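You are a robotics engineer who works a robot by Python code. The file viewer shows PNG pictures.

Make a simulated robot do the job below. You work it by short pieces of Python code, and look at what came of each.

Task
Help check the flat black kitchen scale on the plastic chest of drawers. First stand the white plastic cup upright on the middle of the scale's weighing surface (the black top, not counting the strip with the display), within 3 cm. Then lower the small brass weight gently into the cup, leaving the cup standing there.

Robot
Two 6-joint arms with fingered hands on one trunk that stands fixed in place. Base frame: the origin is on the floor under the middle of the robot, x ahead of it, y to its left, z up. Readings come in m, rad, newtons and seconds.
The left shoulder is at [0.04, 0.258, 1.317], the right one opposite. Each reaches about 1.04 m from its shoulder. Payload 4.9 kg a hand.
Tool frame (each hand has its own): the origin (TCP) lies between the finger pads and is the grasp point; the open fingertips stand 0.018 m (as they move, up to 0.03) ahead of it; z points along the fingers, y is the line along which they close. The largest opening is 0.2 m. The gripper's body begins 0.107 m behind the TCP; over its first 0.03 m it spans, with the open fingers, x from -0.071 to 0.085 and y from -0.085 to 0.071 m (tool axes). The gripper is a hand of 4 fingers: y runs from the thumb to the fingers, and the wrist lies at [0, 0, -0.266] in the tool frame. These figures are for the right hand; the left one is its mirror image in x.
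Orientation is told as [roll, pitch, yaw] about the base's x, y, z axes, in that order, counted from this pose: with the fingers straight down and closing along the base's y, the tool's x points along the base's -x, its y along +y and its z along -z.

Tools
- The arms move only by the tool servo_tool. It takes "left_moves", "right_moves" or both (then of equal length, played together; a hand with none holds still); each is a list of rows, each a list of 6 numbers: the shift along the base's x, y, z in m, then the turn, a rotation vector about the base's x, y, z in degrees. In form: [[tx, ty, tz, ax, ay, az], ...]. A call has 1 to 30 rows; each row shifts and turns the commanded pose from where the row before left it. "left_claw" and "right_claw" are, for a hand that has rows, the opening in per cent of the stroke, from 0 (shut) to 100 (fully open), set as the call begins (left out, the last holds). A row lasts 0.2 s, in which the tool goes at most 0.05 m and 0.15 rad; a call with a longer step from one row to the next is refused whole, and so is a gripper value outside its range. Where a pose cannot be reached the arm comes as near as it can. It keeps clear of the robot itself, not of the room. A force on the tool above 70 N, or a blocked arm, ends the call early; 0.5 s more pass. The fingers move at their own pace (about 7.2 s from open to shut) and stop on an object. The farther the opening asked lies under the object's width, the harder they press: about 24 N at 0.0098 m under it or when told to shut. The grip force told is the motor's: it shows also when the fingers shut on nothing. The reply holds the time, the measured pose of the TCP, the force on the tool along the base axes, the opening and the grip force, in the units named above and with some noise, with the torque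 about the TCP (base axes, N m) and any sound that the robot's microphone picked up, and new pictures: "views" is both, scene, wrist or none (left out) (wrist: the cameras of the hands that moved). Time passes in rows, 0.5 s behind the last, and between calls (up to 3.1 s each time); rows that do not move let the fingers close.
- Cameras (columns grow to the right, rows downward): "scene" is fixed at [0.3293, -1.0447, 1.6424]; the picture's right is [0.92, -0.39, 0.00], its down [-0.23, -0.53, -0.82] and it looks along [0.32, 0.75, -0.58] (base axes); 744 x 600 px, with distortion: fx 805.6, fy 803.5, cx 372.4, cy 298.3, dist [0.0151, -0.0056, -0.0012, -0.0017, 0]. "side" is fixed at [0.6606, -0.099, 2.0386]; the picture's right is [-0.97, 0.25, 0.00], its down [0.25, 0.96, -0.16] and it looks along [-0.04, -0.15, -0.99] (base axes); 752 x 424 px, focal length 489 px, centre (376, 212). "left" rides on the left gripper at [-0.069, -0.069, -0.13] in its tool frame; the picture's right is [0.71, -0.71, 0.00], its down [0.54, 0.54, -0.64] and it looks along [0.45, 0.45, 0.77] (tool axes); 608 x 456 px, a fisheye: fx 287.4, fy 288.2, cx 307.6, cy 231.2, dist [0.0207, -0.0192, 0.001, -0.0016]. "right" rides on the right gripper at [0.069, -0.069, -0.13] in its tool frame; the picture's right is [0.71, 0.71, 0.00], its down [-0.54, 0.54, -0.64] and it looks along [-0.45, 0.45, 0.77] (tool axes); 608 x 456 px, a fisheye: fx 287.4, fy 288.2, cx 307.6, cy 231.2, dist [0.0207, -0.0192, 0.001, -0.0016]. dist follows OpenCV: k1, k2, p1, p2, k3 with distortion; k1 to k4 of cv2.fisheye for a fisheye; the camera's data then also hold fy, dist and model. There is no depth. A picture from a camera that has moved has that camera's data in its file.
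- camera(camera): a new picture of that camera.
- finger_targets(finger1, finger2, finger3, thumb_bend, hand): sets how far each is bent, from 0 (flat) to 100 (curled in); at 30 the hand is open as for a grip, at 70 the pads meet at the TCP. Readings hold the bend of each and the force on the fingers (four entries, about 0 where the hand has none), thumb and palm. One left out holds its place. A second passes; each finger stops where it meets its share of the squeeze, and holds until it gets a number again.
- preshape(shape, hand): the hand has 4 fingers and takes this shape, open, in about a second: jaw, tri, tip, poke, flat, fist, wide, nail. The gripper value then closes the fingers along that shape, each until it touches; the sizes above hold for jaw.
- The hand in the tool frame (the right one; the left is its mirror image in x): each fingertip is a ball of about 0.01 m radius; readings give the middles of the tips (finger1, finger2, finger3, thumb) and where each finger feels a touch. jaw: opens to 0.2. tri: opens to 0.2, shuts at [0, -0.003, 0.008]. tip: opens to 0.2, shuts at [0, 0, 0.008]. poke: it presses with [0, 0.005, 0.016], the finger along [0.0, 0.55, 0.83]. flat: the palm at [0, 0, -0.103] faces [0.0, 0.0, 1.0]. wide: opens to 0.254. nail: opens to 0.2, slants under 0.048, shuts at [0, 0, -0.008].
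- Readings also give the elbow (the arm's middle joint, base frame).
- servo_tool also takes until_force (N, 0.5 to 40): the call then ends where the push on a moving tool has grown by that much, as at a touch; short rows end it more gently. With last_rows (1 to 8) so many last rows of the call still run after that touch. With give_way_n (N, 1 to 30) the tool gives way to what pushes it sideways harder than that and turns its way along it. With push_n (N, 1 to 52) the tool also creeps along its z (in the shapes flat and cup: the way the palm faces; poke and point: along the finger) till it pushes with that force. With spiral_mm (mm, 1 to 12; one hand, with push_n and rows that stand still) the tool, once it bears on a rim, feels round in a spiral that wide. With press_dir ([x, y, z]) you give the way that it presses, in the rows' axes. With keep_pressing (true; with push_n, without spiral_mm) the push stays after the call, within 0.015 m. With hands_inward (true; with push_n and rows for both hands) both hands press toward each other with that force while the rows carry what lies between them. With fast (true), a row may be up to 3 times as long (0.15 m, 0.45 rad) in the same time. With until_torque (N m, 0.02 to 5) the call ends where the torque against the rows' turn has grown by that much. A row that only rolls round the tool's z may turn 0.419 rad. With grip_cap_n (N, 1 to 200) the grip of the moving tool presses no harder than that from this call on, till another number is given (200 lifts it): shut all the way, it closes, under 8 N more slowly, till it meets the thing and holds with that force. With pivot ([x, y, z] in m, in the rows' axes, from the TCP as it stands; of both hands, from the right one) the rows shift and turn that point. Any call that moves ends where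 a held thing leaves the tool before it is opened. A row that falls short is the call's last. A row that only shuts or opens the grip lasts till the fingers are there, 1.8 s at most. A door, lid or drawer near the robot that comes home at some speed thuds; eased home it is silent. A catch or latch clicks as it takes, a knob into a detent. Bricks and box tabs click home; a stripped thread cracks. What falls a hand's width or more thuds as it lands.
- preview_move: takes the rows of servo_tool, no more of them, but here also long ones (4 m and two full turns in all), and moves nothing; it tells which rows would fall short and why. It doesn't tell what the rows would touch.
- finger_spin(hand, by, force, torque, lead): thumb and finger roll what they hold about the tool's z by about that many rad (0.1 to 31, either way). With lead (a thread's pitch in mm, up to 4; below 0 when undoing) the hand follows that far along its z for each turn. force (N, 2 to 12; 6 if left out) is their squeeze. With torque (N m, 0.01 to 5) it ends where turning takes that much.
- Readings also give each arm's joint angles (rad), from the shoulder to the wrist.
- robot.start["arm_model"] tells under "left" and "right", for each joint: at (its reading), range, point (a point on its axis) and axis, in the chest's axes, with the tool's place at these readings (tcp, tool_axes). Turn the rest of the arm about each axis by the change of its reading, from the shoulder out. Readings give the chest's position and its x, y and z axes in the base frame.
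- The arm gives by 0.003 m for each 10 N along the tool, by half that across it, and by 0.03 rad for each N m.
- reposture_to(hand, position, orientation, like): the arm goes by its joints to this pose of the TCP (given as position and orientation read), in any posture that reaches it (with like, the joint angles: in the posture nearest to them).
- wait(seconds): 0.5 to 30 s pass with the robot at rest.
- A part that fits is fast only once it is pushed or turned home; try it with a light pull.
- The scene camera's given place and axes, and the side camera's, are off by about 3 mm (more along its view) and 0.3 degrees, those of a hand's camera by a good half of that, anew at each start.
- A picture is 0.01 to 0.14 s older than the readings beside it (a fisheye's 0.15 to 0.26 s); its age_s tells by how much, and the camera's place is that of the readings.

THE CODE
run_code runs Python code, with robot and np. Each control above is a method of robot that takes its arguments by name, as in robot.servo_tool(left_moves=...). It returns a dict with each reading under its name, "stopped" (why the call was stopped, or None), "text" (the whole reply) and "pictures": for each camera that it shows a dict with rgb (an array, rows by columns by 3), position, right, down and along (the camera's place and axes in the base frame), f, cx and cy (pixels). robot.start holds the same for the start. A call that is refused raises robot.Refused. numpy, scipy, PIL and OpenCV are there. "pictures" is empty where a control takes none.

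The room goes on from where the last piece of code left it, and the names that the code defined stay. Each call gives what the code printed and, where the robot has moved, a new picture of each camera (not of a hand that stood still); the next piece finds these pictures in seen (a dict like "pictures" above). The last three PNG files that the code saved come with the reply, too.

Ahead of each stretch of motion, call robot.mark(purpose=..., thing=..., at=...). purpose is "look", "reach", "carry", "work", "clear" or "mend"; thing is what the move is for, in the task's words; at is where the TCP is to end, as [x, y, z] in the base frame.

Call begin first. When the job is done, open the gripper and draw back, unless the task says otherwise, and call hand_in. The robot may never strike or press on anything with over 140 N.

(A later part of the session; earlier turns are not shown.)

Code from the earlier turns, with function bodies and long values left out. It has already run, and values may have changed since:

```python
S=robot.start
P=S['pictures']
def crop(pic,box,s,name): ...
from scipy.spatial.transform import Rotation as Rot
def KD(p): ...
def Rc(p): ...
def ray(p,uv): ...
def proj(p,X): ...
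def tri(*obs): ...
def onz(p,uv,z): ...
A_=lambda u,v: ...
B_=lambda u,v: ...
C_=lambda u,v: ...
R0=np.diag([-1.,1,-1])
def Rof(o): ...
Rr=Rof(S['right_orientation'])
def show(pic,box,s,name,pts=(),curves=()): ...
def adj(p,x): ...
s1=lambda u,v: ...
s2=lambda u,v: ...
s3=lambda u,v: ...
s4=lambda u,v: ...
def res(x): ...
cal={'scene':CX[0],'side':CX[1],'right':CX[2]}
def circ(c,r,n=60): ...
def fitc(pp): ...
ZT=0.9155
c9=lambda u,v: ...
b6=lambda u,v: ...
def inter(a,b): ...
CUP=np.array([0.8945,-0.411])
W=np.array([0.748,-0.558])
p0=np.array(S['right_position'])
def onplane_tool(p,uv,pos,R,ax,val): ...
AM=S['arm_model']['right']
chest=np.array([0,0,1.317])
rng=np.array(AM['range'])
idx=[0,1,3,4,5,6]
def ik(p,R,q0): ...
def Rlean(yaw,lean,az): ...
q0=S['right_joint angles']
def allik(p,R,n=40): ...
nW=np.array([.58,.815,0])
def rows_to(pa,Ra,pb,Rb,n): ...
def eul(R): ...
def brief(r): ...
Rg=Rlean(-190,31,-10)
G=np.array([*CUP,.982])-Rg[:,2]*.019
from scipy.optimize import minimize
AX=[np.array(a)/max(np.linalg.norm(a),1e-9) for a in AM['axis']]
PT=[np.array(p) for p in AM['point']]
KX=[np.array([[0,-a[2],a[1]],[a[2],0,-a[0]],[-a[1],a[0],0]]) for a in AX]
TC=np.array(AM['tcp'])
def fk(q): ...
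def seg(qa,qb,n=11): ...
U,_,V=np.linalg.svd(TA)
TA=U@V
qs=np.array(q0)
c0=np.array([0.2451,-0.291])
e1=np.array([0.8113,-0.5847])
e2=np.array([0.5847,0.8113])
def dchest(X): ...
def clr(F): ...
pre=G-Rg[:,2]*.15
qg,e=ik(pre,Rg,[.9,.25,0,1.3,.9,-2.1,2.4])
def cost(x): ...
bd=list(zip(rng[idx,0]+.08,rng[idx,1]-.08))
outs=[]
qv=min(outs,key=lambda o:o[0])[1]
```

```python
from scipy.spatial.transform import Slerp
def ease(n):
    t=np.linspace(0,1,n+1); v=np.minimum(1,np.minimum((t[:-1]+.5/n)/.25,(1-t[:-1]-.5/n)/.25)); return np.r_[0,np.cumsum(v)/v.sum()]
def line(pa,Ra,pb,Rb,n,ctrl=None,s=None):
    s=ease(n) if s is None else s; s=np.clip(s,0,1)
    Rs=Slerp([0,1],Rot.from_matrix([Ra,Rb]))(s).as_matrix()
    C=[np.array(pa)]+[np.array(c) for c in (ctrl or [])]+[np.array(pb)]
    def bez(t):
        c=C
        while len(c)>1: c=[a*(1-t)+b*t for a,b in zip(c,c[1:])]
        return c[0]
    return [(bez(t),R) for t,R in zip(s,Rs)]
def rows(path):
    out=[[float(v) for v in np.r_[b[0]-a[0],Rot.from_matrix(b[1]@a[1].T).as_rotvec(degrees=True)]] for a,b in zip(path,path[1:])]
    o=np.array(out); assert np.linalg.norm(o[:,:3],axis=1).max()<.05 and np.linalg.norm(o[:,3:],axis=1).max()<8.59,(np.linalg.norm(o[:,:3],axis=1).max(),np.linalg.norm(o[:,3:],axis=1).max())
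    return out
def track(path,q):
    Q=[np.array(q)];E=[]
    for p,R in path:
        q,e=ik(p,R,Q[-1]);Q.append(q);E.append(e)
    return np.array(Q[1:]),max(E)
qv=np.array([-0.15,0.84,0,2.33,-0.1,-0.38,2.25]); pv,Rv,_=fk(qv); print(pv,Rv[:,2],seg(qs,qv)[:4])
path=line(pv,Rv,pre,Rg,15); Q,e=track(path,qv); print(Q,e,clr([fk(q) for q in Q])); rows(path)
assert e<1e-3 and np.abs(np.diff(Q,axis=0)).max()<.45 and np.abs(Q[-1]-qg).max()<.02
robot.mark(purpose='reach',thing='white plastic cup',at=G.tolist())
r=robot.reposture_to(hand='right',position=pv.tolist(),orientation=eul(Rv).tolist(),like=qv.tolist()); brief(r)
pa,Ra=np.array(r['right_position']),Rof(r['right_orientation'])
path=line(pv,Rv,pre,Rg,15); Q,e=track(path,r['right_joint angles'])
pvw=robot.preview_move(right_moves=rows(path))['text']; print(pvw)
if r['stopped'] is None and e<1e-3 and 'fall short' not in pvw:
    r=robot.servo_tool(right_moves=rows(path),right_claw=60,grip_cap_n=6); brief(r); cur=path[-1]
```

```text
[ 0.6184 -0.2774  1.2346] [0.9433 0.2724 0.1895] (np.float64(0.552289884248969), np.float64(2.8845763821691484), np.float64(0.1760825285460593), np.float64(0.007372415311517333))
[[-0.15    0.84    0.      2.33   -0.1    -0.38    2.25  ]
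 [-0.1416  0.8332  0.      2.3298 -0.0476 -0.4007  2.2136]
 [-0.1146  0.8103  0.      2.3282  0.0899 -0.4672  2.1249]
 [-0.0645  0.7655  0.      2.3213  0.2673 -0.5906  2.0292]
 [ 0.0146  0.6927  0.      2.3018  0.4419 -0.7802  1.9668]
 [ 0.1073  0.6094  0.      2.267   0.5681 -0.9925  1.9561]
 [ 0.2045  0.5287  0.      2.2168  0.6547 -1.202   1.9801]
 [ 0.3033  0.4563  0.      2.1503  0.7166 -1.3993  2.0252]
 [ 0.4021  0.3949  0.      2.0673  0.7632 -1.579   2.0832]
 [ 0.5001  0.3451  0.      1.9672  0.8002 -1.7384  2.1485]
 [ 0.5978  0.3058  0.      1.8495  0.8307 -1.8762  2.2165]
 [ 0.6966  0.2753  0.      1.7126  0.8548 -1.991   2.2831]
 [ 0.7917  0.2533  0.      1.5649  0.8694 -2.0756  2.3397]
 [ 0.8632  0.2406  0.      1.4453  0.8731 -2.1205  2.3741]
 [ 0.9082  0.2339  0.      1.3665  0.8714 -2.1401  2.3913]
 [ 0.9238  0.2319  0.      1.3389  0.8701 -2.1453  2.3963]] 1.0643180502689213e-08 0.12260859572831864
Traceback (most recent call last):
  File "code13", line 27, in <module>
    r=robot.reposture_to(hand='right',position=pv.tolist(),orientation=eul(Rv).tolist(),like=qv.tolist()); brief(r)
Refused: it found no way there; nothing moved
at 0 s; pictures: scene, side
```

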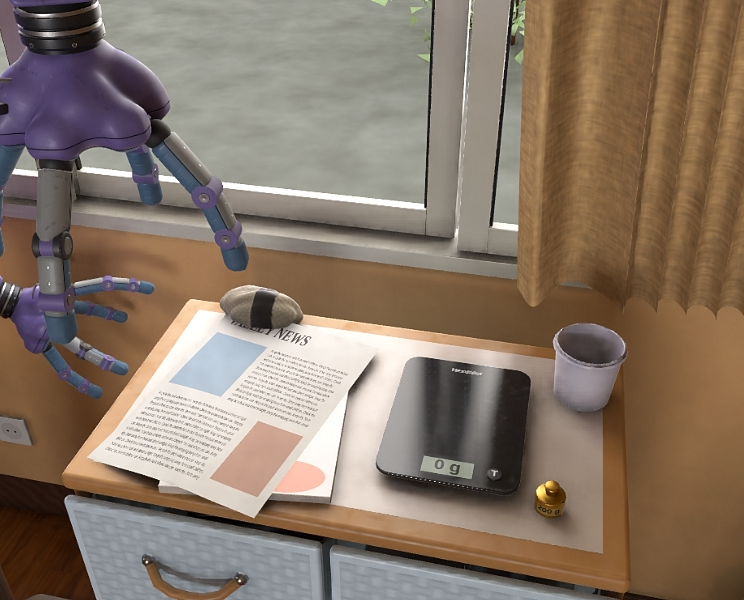

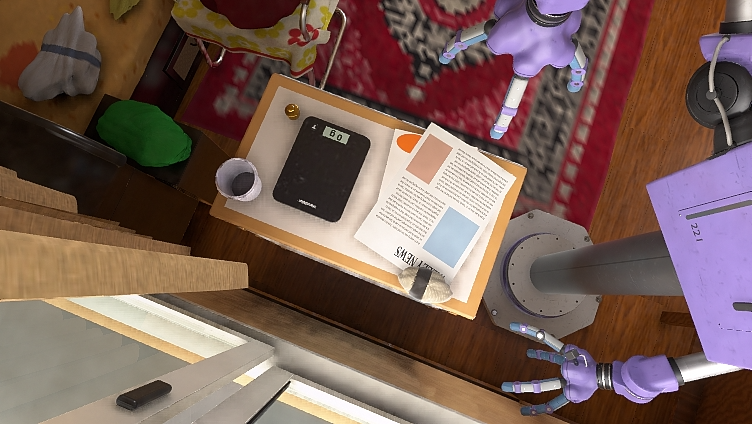

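```python
cands=[]
for lim in(.14,.11,.08):
  for j6max in(-.3,):
    def cost(x):
        q=np.zeros(7); q[idx]=x; a=seg(qs,q); pq,Rq,_=fk(q)
        return a[0]+np.linalg.norm(pq-pre)+.15*(a[1]+np.arccos((np.trace(Rq.T@Rg)-1)/2))+10*max(0,a[2]-lim)+10*max(0,a[3]-.01)+10*max(0,1.18-pq[2])+10*max(0,.125-clr(a[4]))
    bd=list(zip(rng[idx,0]+.15,rng[idx,1]-.15)); bd[1]=(.2,1.15); bd[2]=(.5,2.2); bd[4]=(-2.6,j6max)
    for x0 in([.2,.5,1.8,-1.2,-.4,2.2],[-.2,1.,1.8,0,-.8,2.5],[.4,.4,1.4,-.5,-.4,2]):
        s=minimize(cost,x0,bounds=bd,method='SLSQP'); q=np.zeros(7); q[idx]=s.x; cands.append((s.fun,q))
        pq,Rq,_=fk(q); Q,e=track(line(pq,Rq,pre,Rg,18),q)
        print(lim,round(s.fun,3),q,pq,Rq[:,2],np.round(seg(qs,q)[:4],2),round(clr(seg(qs,q)[4]),3),'|',round(e,4),np.abs(np.diff(Q,axis=0)).max().round(2),np.abs(Q[-1]-qg).max().round(2),round(clr([fk(q) for q in Q]),3))
```

```text
0.14 1.208 [-0.0324  0.607   0.      1.8602 -2.129  -0.3     2.852 ] [ 0.6939 -0.4054  1.18  ] [0.8976 0.0705 0.4351] [0.43 2.22 0.06 0.  ] 0.129 | 0.0 0.53 0.0 0.076
0.14 1.201 [-0.158   0.8214  0.      1.9824 -1.76   -0.3     2.8518] [ 0.6649 -0.3944  1.18  ] [0.9249 0.1594 0.3453] [0.42 2.19 0.08 0.  ] 0.159 | 0.0 0.48 0.0 0.096
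0.14 1.159 [-0.2177  1.15    0.      1.953  -1.8298 -0.3     2.852 ] [ 0.6693 -0.411   1.18  ] [0.9315 0.3013 0.2039] [0.39 1.87 0.05 0.  ] 0.204 | 0.0 0.65 0.0 0.103
0.11 1.231 [-0.0555  0.7677  0.      1.8344 -2.1766 -0.3069  2.5944] [ 0.6948 -0.4303  1.18  ] [0.9114 0.1392 0.3872] [0.43 2.05 0.06 0.  ] 0.149 | 0.0 0.55 0.0 0.072
0.11 1.197 [-0.1759  1.15    0.      2.0688 -1.2088 -0.3     2.852 ] [ 0.6658 -0.3818  1.2223] [0.9379 0.2627 0.2265] [0.42 2.17 0.1  0.01] 0.234 | 0.0 0.42 0.0 0.12
0.11 1.22 [ 0.0746  0.5453  0.      1.7596 -2.2318 -0.3     2.852 ] [ 0.7246 -0.4245  1.1909] [0.8848 0.0193 0.4656] [0.45 2.25 0.06 0.  ] 0.125 | 0.0 0.54 0.0 0.075
0.08 1.158 [-0.221   1.15    0.      1.9622 -1.7733 -0.3     2.852 ] [ 0.6685 -0.4095  1.18  ] [0.9337 0.2951 0.2026] [0.39 1.89 0.05 0.  ] 0.204 | 0.0 0.62 0.0 0.105
0.08 1.17 [-0.2343  1.1467  0.      2.0038 -1.5885 -0.3     2.6943] [ 0.6633 -0.3977  1.18  ] [0.9385 0.2842 0.196 ] [0.4  1.93 0.07 0.  ] 0.204 | 0.0 0.53 0.0 0.103
0.08 1.209 [-0.0344  0.5778  0.      1.8711 -2.1214 -0.3     2.852 ] [ 0.6916 -0.3987  1.18  ] [0.8946 0.0603 0.4427] [0.43 2.25 0.06 0.  ] 0.125 | 0.0 0.52 0.0 0.075
at 0 s; pictures: none, as the robot has not moved
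```

```python
robot.mark(purpose='reach',thing='white plastic cup',at=G.tolist())
for qv in ([-0.176,1.15,0,2.07,-1.21,-0.32,2.75],[-0.12,1.15,0,1.95,-1.55,-0.32,2.7],[-0.234,1.147,0,2.0,-1.59,-0.3,2.69]):
    qv=np.array(qv); pv,Rv,_=fk(qv); print(qv,pv,np.round(seg(qs,qv)[:4],3))
    try:
        r=robot.reposture_to(hand='right',position=pv.tolist(),orientation=eul(Rv).tolist(),like=qv.tolist()); brief(r); break
    except robot.Refused as ex: print('refused',ex)
```

```text
[-0.176  1.15   0.     2.07  -1.21  -0.32   2.75 ] [ 0.6655 -0.3841  1.2261] [0.427 2.15  0.106 0.013]
refused it found no way there; nothing moved
[-0.12  1.15  0.    1.95 -1.55 -0.32  2.7 ] [ 0.6858 -0.4317  1.2409] [0.42  2.022 0.085 0.014]
refused it found no way there; nothing moved
[-0.234  1.147  0.     2.    -1.59  -0.3    2.69 ] [ 0.664  -0.3997  1.1791] [0.397 1.925 0.071 0.   ]
refused it found no way there; nothing moved
at 0 s; pictures: scene, side
```

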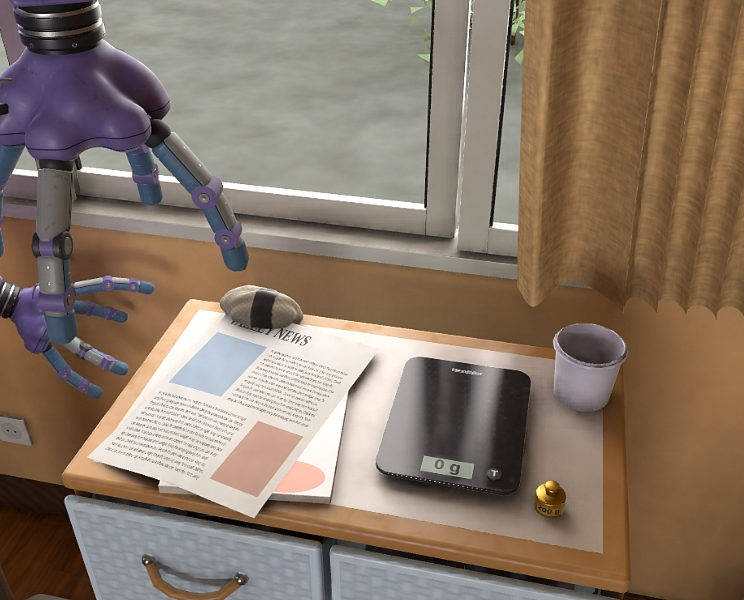

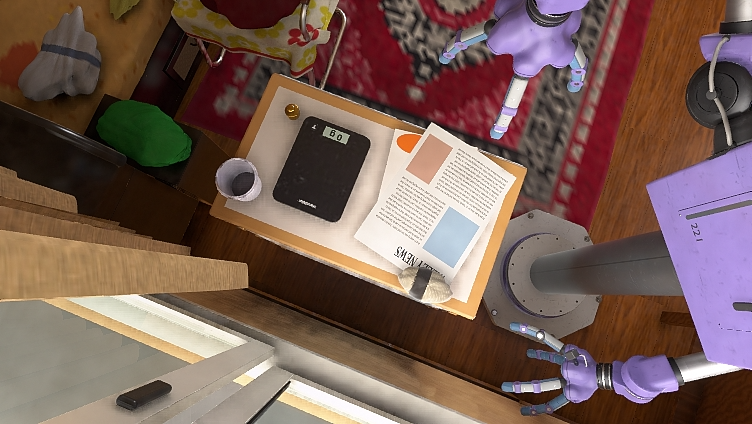

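```python
def jpath(Qs,n):
    C=[np.array(q,float) for q in Qs]
    def bez(t):
        c=C
        while len(c)>1: c=[a*(1-t)+b*t for a,b in zip(c,c[1:])]
        return c[0]
    return [bez(t) for t in np.linspace(0,1,n+1)]
def rows_nc(path): return [[float(v) for v in np.r_[b[0]-a[0],Rot.from_matrix(b[1]@a[1].T).as_rotvec(degrees=True)]] for a,b in zip(path,path[1:])]
for qv in ([-0.176,1.15,0,2.07,-1.21,-0.32,2.75],[-0.234,1.147,0,2.0,-1.59,-0.3,2.69],[-0.15,0.84,0,2.33,-0.1,-0.38,2.25]):
  for n1 in (15,8,3):
    Q=jpath([qs,qv],n1)+jpath([qv,qg],14)[1:]
    t=robot.preview_move(right_moves=rows_nc([fk(q)[:2] for q in Q])); print(qv,n1,t['text'].split('\n')[0])
print(t.keys())
help(robot.reposture_to)
```

```text
[-0.176, 1.15, 0, 2.07, -1.21, -0.32, 2.75] 15 every row is in reach
[-0.176, 1.15, 0, 2.07, -1.21, -0.32, 2.75] 8 right hand would fall short: row 5 (row 5: the arm can't take that pose from this posture; short by 0.032 m and 0.227 rad; another posture of the arm reaches the last pose)
[-0.176, 1.15, 0, 2.07, -1.21, -0.32, 2.75] 3 right hand would fall short: row 2, 3, 4, 5, 6, 7, 8, 9, 10, 11, 12, 13, 14, 15, 16, 17 (row 2: the arm can't take that pose from this posture; short by 0.101 m and 0.646 rad; another posture of the arm reaches the last pose)
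[-0.234, 1.147, 0, 2.0, -1.59, -0.3, 2.69] 15 every row is in reach
[-0.234, 1.147, 0, 2.0, -1.59, -0.3, 2.69] 8 every row is in reach
[-0.234, 1.147, 0, 2.0, -1.59, -0.3, 2.69] 3 right hand would fall short: row 2, 3, 4, 5, 6, 7, 8, 9, 10, 11, 12, 13, 14, 15, 16, 17 (row 2: the arm can't take that pose from this posture; short by 0.105 m and 0.593 rad; another posture of the arm reaches the last pose)
[-0.15, 0.84, 0, 2.33, -0.1, -0.38, 2.25] 15 every row is in reach
[-0.15, 0.84, 0, 2.33, -0.1, -0.38, 2.25] 8 right hand would fall short: row 4, 7, 8 (row 4: the arm can't take that pose from this posture; short by 0.053 m and 0.332 rad; another posture of the arm reaches the last pose)
[-0.15, 0.84, 0, 2.33, -0.1, -0.38, 2.25] 3 right hand would fall short: row 1, 2, 3, 4, 5, 6, 7, 8, 9, 10, 11, 12, 13, 14, 15, 16, 17 (row 1: the arm can't take that pose from this posture; short by 0.082 m and 0.349 rad; another posture of the arm reaches the last pose)
dict_keys(['stopped', 'text', 'right hand would fall short', 'right fingertips at the last pose, as now bent (base frame)', 'pictures'])
Help on function call in module __main__:

call(**given)
at 0 s; pictures: scene, side
```

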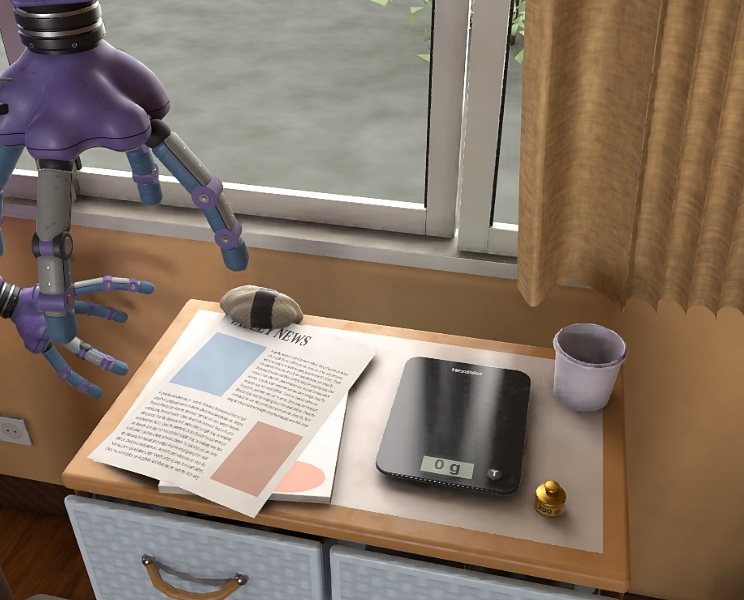

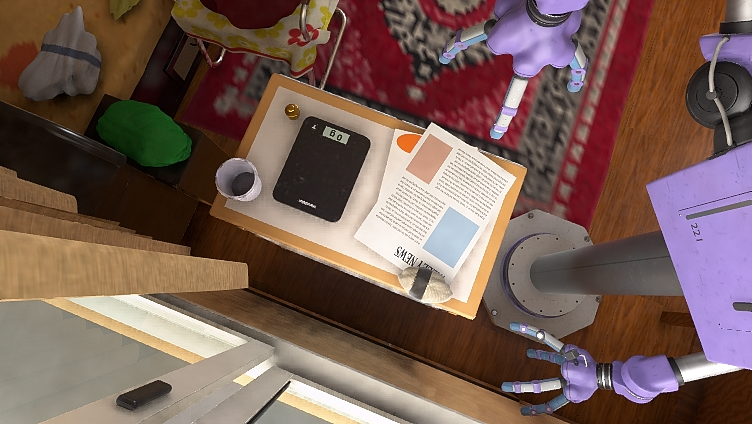

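```python
from math import comb
def bern(n,t): return np.array([comb(n,k)*t**k*(1-t)**(n-k) for k in range(n+1)]).T
pre=G-Rg[:,2]*.15; qg,e=ik(pre,Rg,[.9,.25,0,1.3,.9,-2.1,2.4])
Bm=bern(4,np.linspace(0,1,25))
def ctrlQ(x):
    C=np.zeros((5,7)); C[0]=qs; C[4]=qg; C[1:4][:,idx]=x.reshape(3,6); return C
def stats(Q):
    F=[fk(q) for q in Q]; X=np.array([f[0] for f in F]); dl=np.linalg.norm(np.diff(X,axis=0),axis=1)
    da=np.array([np.arccos(np.clip((np.trace(F[i][1].T@F[i+1][1])-1)/2,-1,1)) for i in range(len(F)-1)])
    cl=np.array([dchest(np.linspace(f[2][3],f[2][5],6)).min() for f in F]); return X,dl,da,cl,F
sols=[]
for wq in(.01,.03):
    def cost(x):
        Q=Bm@ctrlQ(x); X,dl,da,cl,_=stats(Q)
        return 24*((dl**2).sum()+.04*(da**2).sum()+wq*(np.diff(Q,axis=0)**2).sum())+300*(np.maximum(0,.14-cl)**2).sum()+300*(np.maximum(0,np.minimum(1.2,pre[2]+.6*np.linalg.norm(X[:,:2]-pre[:2],axis=1))-X[:,2])**2).sum()+30*(np.maximum(0,Q-(rng[:,1]-.2))[:,idx]**2).sum()
    x0=np.array([[-.1,1.6,2.1,-1.4,.6,2.5],[-.4,1.,2.1,-1,-.6,2.7],[.2,.5,1.9,0,-1.4,2.5]]).ravel()
    s=minimize(cost,x0,method='L-BFGS-B',options=dict(maxiter=60))
    tt=np.linspace(0,1,301); Qd=bern(4,tt)@ctrlQ(s.x); X,dl,da,cl,F=stats(Qd)
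    w=np.r_[0,np.cumsum(np.sqrt((dl/.05)**2+(da/.15)**2+(np.abs(np.diff(Qd,axis=0)).max(1)/.25)**2))]
    n=30; v=np.minimum(1,np.minimum((np.arange(n)+.7)/3,(n-np.arange(n)-.3)/4)); ss=np.r_[0,np.cumsum(v)/v.sum()]
    Q=bern(4,np.interp(ss*w[-1],w,tt))@ctrlQ(s.x); X,dl,da,cl,F=stats(Q); sols.append(Q)
    print(wq,dl.sum(),da.sum(),dl.max(),da.max(),cl.min())
    for q,f in list(zip(Q,F))[::2]: print('  ',q,f[0],f[1][:,2])
    print(robot.preview_move(right_moves=rows_nc([f[:2] for f in F]))['text'])
```

```text
0.01 0.5094116312320949 3.6572764951813395 0.030708729819395673 0.14869746211412282 0.14683804721256558
   [ 0.401  2.077  0.     2.21  -1.588  1.979  1.953] [ 0.3513 -0.4     1.2686] [-0.0006 -0.0002 -1.    ]
   [ 0.3377  2.0812  0.      2.1359 -1.4902  1.8853  1.9825] [ 0.3761 -0.3967  1.267 ] [ 0.0073  0.0951 -0.9954]
   [ 0.1932  2.0829  0.      1.9848 -1.2604  1.6739  2.054 ] [ 0.4338 -0.3895  1.2598] [ 0.0531  0.3032 -0.9514]
   [ 0.0557  2.0628  0.      1.871  -1.0177  1.455   2.1224] [ 0.4914 -0.3802  1.2474] [ 0.1396  0.492  -0.8593]
   [-0.0578  2.0108  0.      1.8107 -0.773   1.2264  2.1732] [ 0.5434 -0.3684  1.2328] [ 0.2613  0.6421 -0.7207]
   [-0.139   1.9219  0.      1.8034 -0.5295  0.9799  2.1997] [ 0.5881 -0.3578  1.2206] [ 0.4134  0.7322 -0.5413]
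   [-0.1828  1.798   0.      1.8392 -0.2933  0.7134  2.2014] [ 0.625  -0.3543  1.2139] [ 0.5826  0.7353 -0.3462]
   [-0.1887  1.6429  0.      1.903  -0.0661  0.4239  2.1829] [ 0.6541 -0.3612  1.2112] [ 0.7462  0.6423 -0.1748]
   [-0.1556  1.4581  0.      1.9793  0.1531  0.105   2.1508] [ 0.6751 -0.3762  1.2081] [ 0.8786  0.4728 -0.0673]
   [-0.0786  1.2425  0.      2.0504  0.3653 -0.2539  2.1131] [ 0.6893 -0.3928  1.2014] [ 0.9608  0.2725 -0.0513]
   [ 0.0508  0.9989  0.      2.0886  0.5641 -0.6582  2.0833] [ 0.7018 -0.4035  1.1913] [ 0.9862  0.1007 -0.1312]
   [ 0.2335  0.7488  0.      2.0535  0.728  -1.086   2.0833] [ 0.7212 -0.4065  1.1795] [ 0.9594 -0.0011 -0.2822]
   [ 0.4509  0.5282  0.      1.9168  0.8341 -1.4899  2.1326] [ 0.7519 -0.4044  1.165 ] [ 0.8819 -0.0404 -0.4697]
   [ 0.6803  0.3576  0.      1.681   0.879  -1.8388  2.2351] [ 0.786  -0.3993  1.1472] [ 0.7418 -0.055  -0.6683]
   [ 0.8605  0.2595  0.      1.4365  0.8774 -2.0713  2.3494] [ 0.8052 -0.3961  1.1321] [ 0.5776 -0.0763 -0.8128]
   [ 0.9238  0.2319  0.      1.3389  0.8701 -2.1453  2.3963] [ 0.8088 -0.3959  1.1269] [ 0.5072 -0.0894 -0.8572]
every row is in reach
right fingertips at the last pose, as now bent (base frame): [[0.905, -0.413, 1.176], [0.794, -0.504, 1.12], [0.721, -0.38, 1.064], [0.832, -0.288, 1.12]]
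0.03 0.5198590983939988 3.823404713750391 0.03230578763858344 0.15307119732748004 0.14185143354012844
   [ 0.401  2.077  0.     2.21  -1.588  1.979  1.953] [ 0.3513 -0.4     1.2686] [-0.0006 -0.0002 -1.    ]
   [ 0.3519  2.0616  0.      2.14   -1.508   1.8875  1.9838] [ 0.3783 -0.3967  1.2679] [ 0.025  0.097 -0.995]
   [ 0.2352  2.0108  0.      2.0006 -1.3139  1.6715  2.0478] [ 0.4393 -0.3872  1.26  ] [ 0.0977  0.3217 -0.9418]
   [ 0.1196  1.9348  0.      1.8976 -1.1046  1.4415  2.0991] [ 0.4974 -0.3754  1.2458] [ 0.196   0.5312 -0.8243]
   [ 0.0196  1.836   0.      1.8398 -0.8917  1.2034  2.1325] [ 0.5488 -0.3641  1.2305] [ 0.3212  0.6872 -0.6516]
   [-0.0577  1.7159  0.      1.8237 -0.6775  0.9531  2.1487] [ 0.5933 -0.3577  1.2187] [ 0.4716  0.7624 -0.4431]
   [-0.1066  1.577   0.      1.8424 -0.4646  0.6878  2.1497] [ 0.6311 -0.3602  1.2119] [ 0.6343  0.7375 -0.2319]
   [-0.1233  1.4222  0.      1.8859 -0.2551  0.4051  2.1393] [ 0.6619 -0.3728  1.2084] [ 0.7867  0.6146 -0.0581]
   [-0.104   1.2523  0.      1.9429 -0.0483  0.0993  2.1221] [ 0.6854 -0.3924  1.2044] [0.9062 0.4208 0.0425]
   [-0.043   1.0663  0.      1.9992  0.1574 -0.2394  2.1038] [ 0.7028 -0.4124  1.197 ] [0.9781 0.2027 0.0469]
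   [ 0.069   0.8656  0.      2.0325  0.3601 -0.6187  2.0939] [ 0.718  -0.4248  1.1859] [ 0.9986  0.0185 -0.0494]
   [ 0.2357  0.6634  0.      2.0077  0.5464 -1.0272  2.1072] [ 0.7369 -0.4251  1.1729] [ 0.971  -0.0849 -0.2234]
   [ 0.4442  0.4831  0.      1.8926  0.6969 -1.4304  2.1577] [ 0.7632 -0.4162  1.1594] [ 0.894  -0.1084 -0.4347]
   [ 0.6727  0.3404  0.      1.6769  0.8028 -1.7988  2.2508] [ 0.7913 -0.4045  1.1447] [ 0.7528 -0.0942 -0.6515]
   [ 0.8579  0.2561  0.      1.4378  0.8567 -2.0592  2.3537] [ 0.8065 -0.3973  1.1318] [ 0.5821 -0.0872 -0.8085]
   [ 0.9238  0.2319  0.      1.3389  0.8701 -2.1453  2.3963] [ 0.8088 -0.3959  1.1269] [ 0.5072 -0.0894 -0.8572]
every row is in reach
right fingertips at the last pose, as now bent (base frame): [[0.905, -0.413, 1.176], [0.794, -0.504, 1.12], [0.721, -0.38, 1.064], [0.832, -0.288, 1.12]]
at 0 s; pictures: scene, side
```

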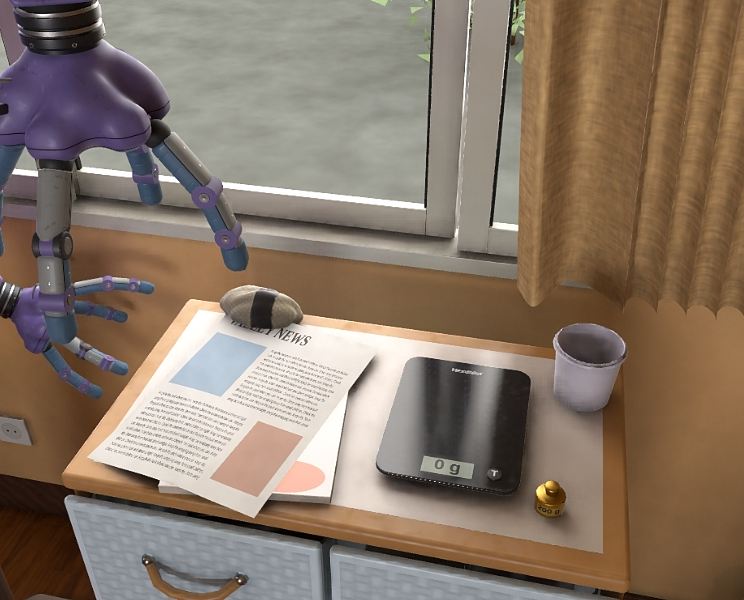

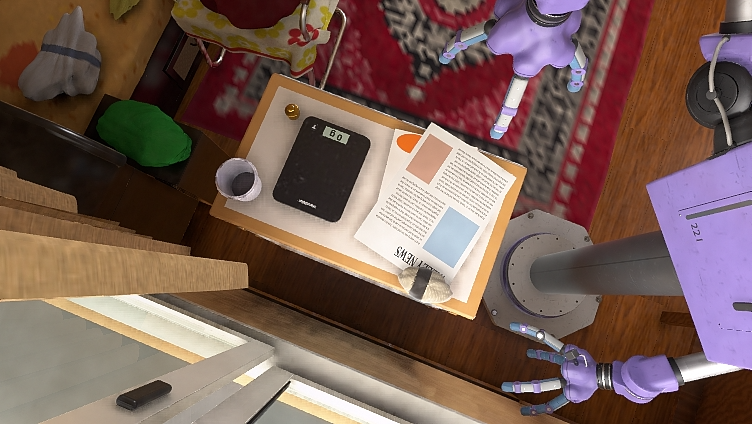

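```python
path=[fk(q)[:2] for q in sols[0]]
robot.mark(purpose='reach',thing='white plastic cup',at=G.tolist())
r=robot.servo_tool(right_moves=rows(path),right_claw=60,grip_cap_n=6); brief(r); cur=path[-1]; print(cur[0],eul(cur[1]))
```

```text
stopped None
clock 6.5
right_position [0.8099, -0.3959, 1.1275]
right_orientation [-0.001, 0.538, 2.962]
right_ft_force [0.6, 0.9, -0.2]
right_torque [0.02, -0.04, -0.04]
right_gripper_width 0.1197
right_gripper_force 0.1
right_shape jaw
right_bend [46.0, 46.0, 46.0, 46.0]
right_finger forces [0.0, 0.1, 0.0, 0.0, 0.0, 0.1]
right_fingertips [[0.0697, -0.0001, 0.0083], [0.0006, 0.0704, 0.0077], [-0.0688, -0.0006, 0.008], [0.0, -0.0702, 0.0075]]
right_joint angles [0.925, 0.232, 0.0, 1.339, 0.873, -2.149, 2.4]
right_elbow [0.3502, -0.3437, 1.1255]
right joints allow a turn about the tool's z of [0.524, -5.411]
[ 0.8088 -0.3959  1.1269] [-0.      0.5411  2.9671]
at 7 s; pictures: scene, right, side
```

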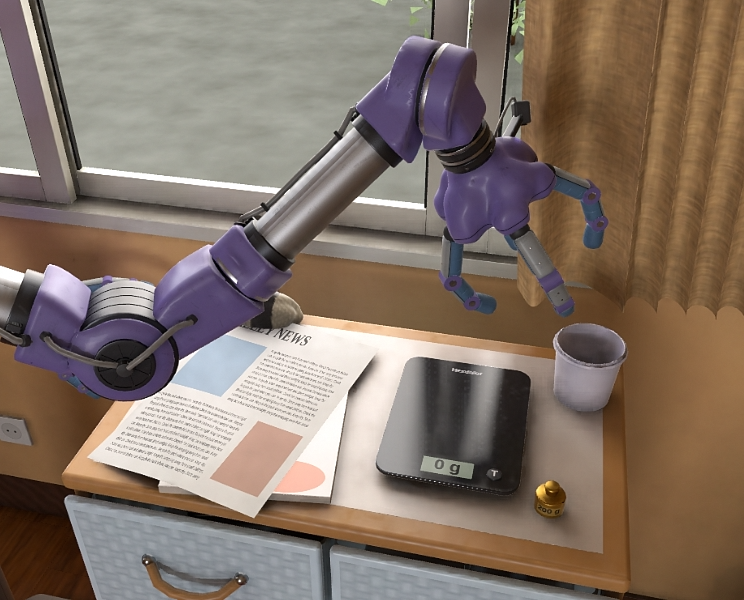

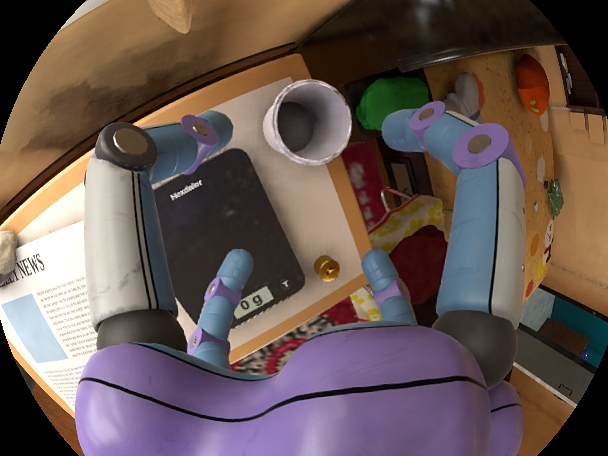

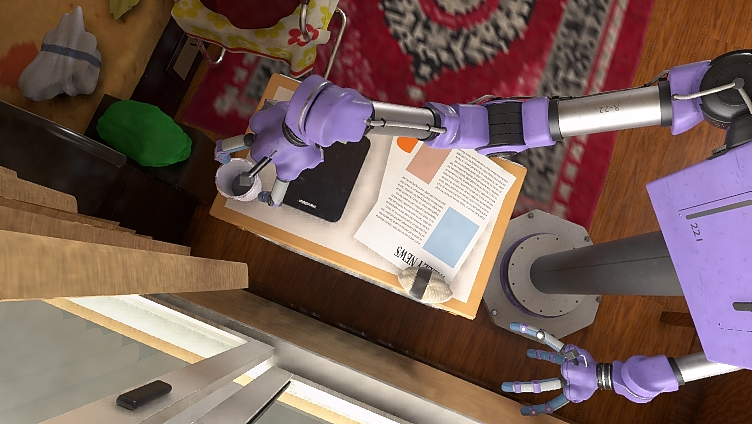

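```python
V1=dict(seen); r1=r
def tips(r): return np.array(r['right_position'])+np.array(r['right_fingertips'])@Rof(r['right_orientation']).T
rh1=adj(V1['right'],cal['right']); sc1=adj(V1['scene'],cal['scene'])
def models(C=CUP,zb=ZT): return [circ([*C,zb+.0825],.0415),circ([*C,zb+.079],.046),circ([*C,zb],.036),circ([*W,ZT],.0165),circ([*W,ZT+.021],.0165),circ([*W,ZT+.034],.0078)]
show(rh1,(90,60,520,330),3.5,'a.png',list(tips(r)),models())
show(sc1,(420,130,630,330),6,'b.png',list(tips(r)))
show(rh1,(230,230,370,330),10,'c.png')
```

```text
at 7 s; pictures: a.png, b.png, c.png
```

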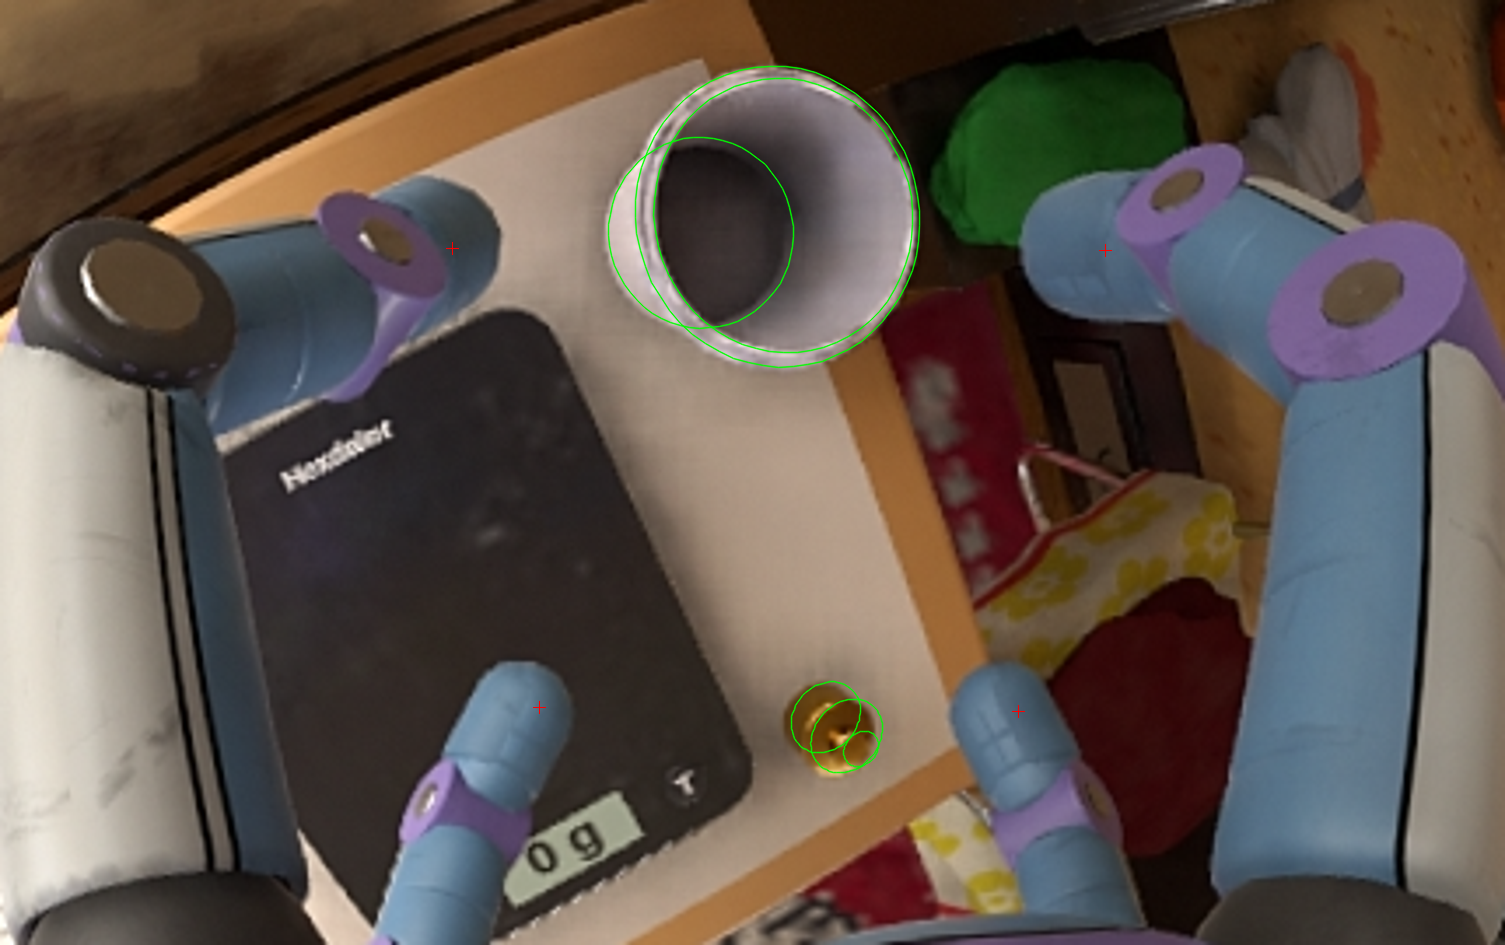

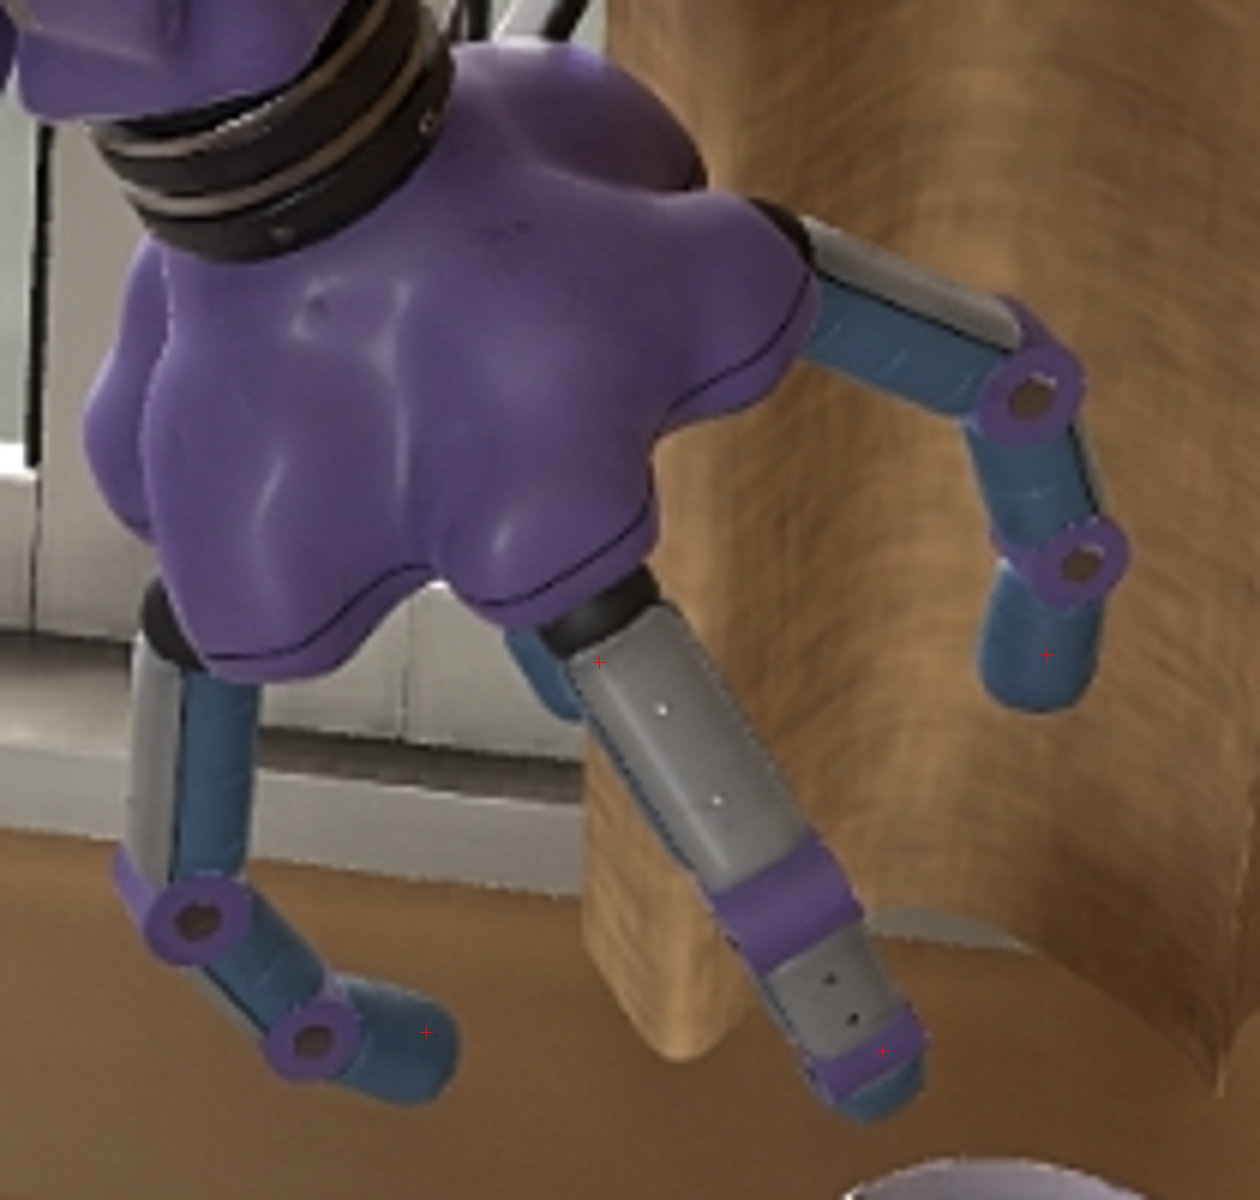

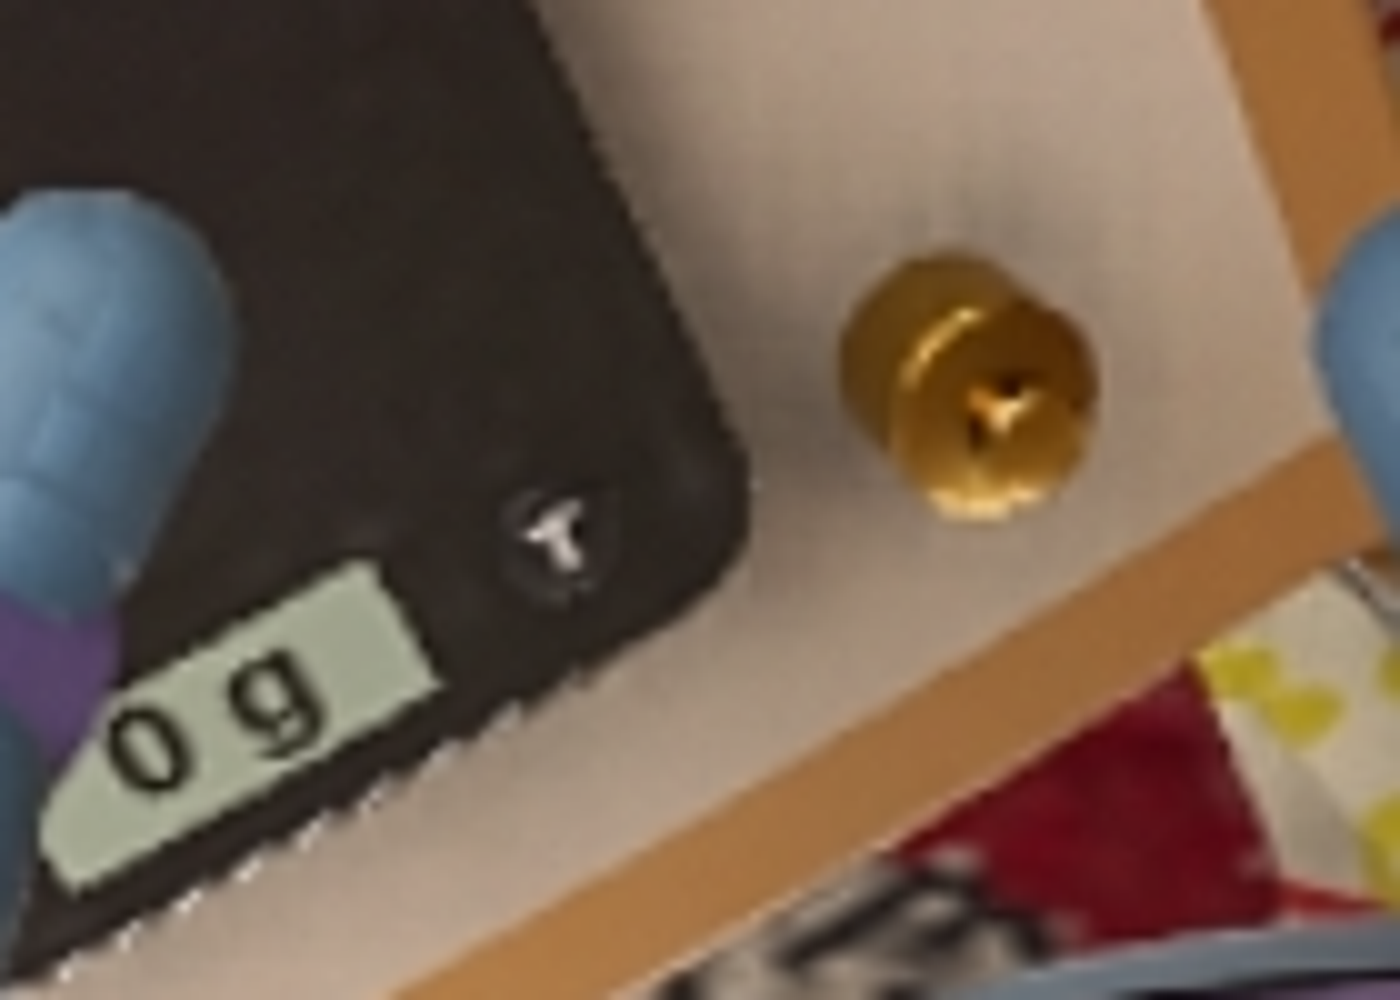

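```python
p1,R1=np.array(r['right_position']),Rof(r['right_orientation'])
def totool(p,pos,R):
    q=dict(p); q['position']=R.T@(np.array(p['position'])-pos)
    for k in('right','down','along'): q[k]=R.T@np.array(p[k])
    return q
print(totool(V1['right'],p1,R1)['position'],totool(P['right'],p0,Rr)['position'])
a35=lambda u,v:(90+u/3.5,60+v/3.5); b6s=lambda u,v:(420+u/6,130+v/6)
for nm,c in(('cal',rh1),('raw',V1['right'])):
    T=totool(c,p1,R1)
    def rotcam(T,M):
        q=dict(T); q['position']=M@T['position']
        for k in('right','down','along'): q[k]=M@T[k]
        return q
    Mx=np.diag([-1.,1,1]); Sw=np.array([[0,-1.,0],[-1,0,0],[0,0,1]])
    print(nm,'dip',tri((T,np.array(a35(1178,190))),(rotcam(T,Mx),np.array(a35(426,799))),(rotcam(T,Sw),np.array(a35(386,241))),(rotcam(T,Mx@Sw),np.array(a35(1095,798)))))
    print(nm,'tip',tri((T,np.array(a35(1092,246))),(rotcam(T,Mx),np.array(a35(522,709))),(rotcam(T,Sw),np.array(a35(428,247))),(rotcam(T,Mx@Sw),np.array(a35(1001,711)))))
    Ts=totool(sc1,p1,R1)
    print(nm,'pip',tri((T,np.array(a35(1362,293))),(Ts,np.array(b6s(1030,397))),(rotcam(Ts,Mx),np.array(b6s(198,921)))))
for n,uv,y in[('pip1',(1030,397),.013),('dip1',(1080,564),.012),('tip1',(1038,655),0),('pip3',(198,921),.013),('dip3',(314,1040),.012),('tip3',(402,1048),0),('b3',(195,622),0)]:
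    print(n,onplane_tool(sc1,b6s(*uv),p1,R1,1,y))
```

```text
[ 0.0665 -0.07   -0.1294] [ 0.0695 -0.0668 -0.1302]
cal dip (array([ 0.0797, -0.011 , -0.0174]), [array([-0.2,  6.9]), array([5.3, 0.9]), array([ 1.8, -8.8]), array([4.4, 0.6])])
cal tip (array([0.0709, 0.0003, 0.0089]), [array([5.7, 0.1]), array([4.5, 0.7]), array([ 6.3, -0.8]), array([ 4.1, -0.2])])
cal pip (array([ 0.0905, -0.0041, -0.0437]), [array([ 2., -2.]), array([ 1.9, -0.5]), array([ 2.1, -1.7])])
raw dip (array([ 0.0774, -0.0107, -0.016 ]), [array([-1.7,  7. ]), array([3.9, 0.7]), array([ 0.4, -9. ]), array([3. , 0.9])])
raw tip (array([0.0689, 0.0003, 0.0096]), [array([4.4, 0.3]), array([3.3, 0.5]), array([ 5.1, -1. ]), array([2.8, 0. ])])
raw pip (array([ 0.0898, -0.0047, -0.0431]), [array([ 5.6, -4.2]), array([1.3, 0. ]), array([ 2.7, -2. ])])
pip1 [ 0.0852  0.013  -0.0582]
dip1 [ 0.0804  0.012  -0.0173]
tip1 [0.0681 0.     0.0069]
pip3 [-0.0924  0.013  -0.0568]
dip3 [-0.0871  0.012  -0.0162]
tip3 [-0.0744  0.      0.0077]
b3 [-0.063  0.    -0.106]
at 7 s; pictures: none, as the robot has not moved
```

```python
for i in range(3):
    c=robot.camera(camera='right'); pc=c['pictures']['right']; print([k for k in c.keys()][:8],pc['position'],pc['along'],pc['right'])
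print(V1['right']['position'],V1['right']['along'],V1['right']['right'])
for pic,pp,RR in((V1['right'],p1,R1),(P['right'],p0,Rr),(V1['right'],*cur)):
    T=totool(pic,pp,RR); print(T['position'],T['right'],T['down'],T['along'])
print(fk(np.array(r['right_joint angles']))[0])
```

```text
['stopped', 'text', 'taken', 'pictures'] [ 0.8133 -0.3255  1.2728] [-0.0754 -0.4465 -0.8916] [ 0.4729 -0.8032  0.3622]
['stopped', 'text', 'taken', 'pictures'] [ 0.8133 -0.3255  1.2728] [-0.0754 -0.4465 -0.8916] [ 0.4729 -0.8032  0.3622]
['stopped', 'text', 'taken', 'pictures'] [ 0.8133 -0.3255  1.2728] [-0.0754 -0.4465 -0.8916] [ 0.4729 -0.8032  0.3622]
[ 0.8133 -0.3255  1.2728] [-0.0754 -0.4465 -0.8916] [ 0.4729 -0.8032  0.3622]
[ 0.0665 -0.07   -0.1294] [0.7084 0.7058 0.0002] [-0.5421  0.544  -0.6404] [-0.4521  0.4536  0.768 ]
[ 0.0695 -0.0668 -0.1302] [0.7068 0.7073 0.0006] [-0.5413  0.5415 -0.6432] [-0.4554  0.4543  0.7656]
[ 0.0685 -0.0701 -0.1291] [0.7053 0.7089 0.0012] [-0.5425  0.5407 -0.6429] [-0.4564  0.4528  0.7659]
[ 0.8085 -0.3957  1.1275]
at 7 s; pictures: none, as the robot has not moved
```

```python
G=np.array([*CUP,.9815])-Rg[:,2]*.008
path=line(*cur,G,Rg,9); t=robot.preview_move(right_moves=rows(path))['text']; print(t)
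assert 'every row' in t
robot.mark(purpose='reach',thing='white plastic cup',at=G.tolist())
r=robot.servo_tool(right_moves=rows(path)); cur=path[-1]; brief(r)
if r['stopped'] is None and max(r['right_finger forces'])<.6:
    r=robot.finger_targets(hand='right',finger2=55,thumb_bend=55); brief(r)
```

```text
every row is in reach
right fingertips at the last pose, as now bent (base frame): [[0.953, -0.421, 1.018], [0.882, -0.48, 0.982], [0.836, -0.401, 0.947], [0.906, -0.342, 0.982]]
stopped None
clock 8.8
right_position [0.8896, -0.4109, 0.9986]
right_orientation [0.023, 0.54, 2.975]
right_ft_force [-1.7, -1.2, 12.6]
right_torque [-0.58, 0.4, -0.03]
right_gripper_width 0.1222
right_gripper_force 0.2
right_shape jaw
right_bend [46.0, 43.0, 45.0, 46.0]
right_finger forces [0.1, 15.3, 6.1, 0.1, 0.0, 0.0]
right_fingertips [[0.0697, -0.0001, 0.0083], [0.0054, 0.076, 0.0083], [-0.0715, -0.0019, 0.0076], [0.0, -0.0702, 0.0075]]
right_joint angles [1.012, 0.188, 0.0, 0.822, 0.518, -1.552, 2.066]
right_elbow [0.3668, -0.3297, 1.1506]
right_touch [None, [0.0013, 0.0786, 0.0157], [-0.0712, 0.0038, 0.0185], None]
right joints allow a turn about the tool's z of [0.873, -5.061]
at 9 s; pictures: scene, right, side
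```

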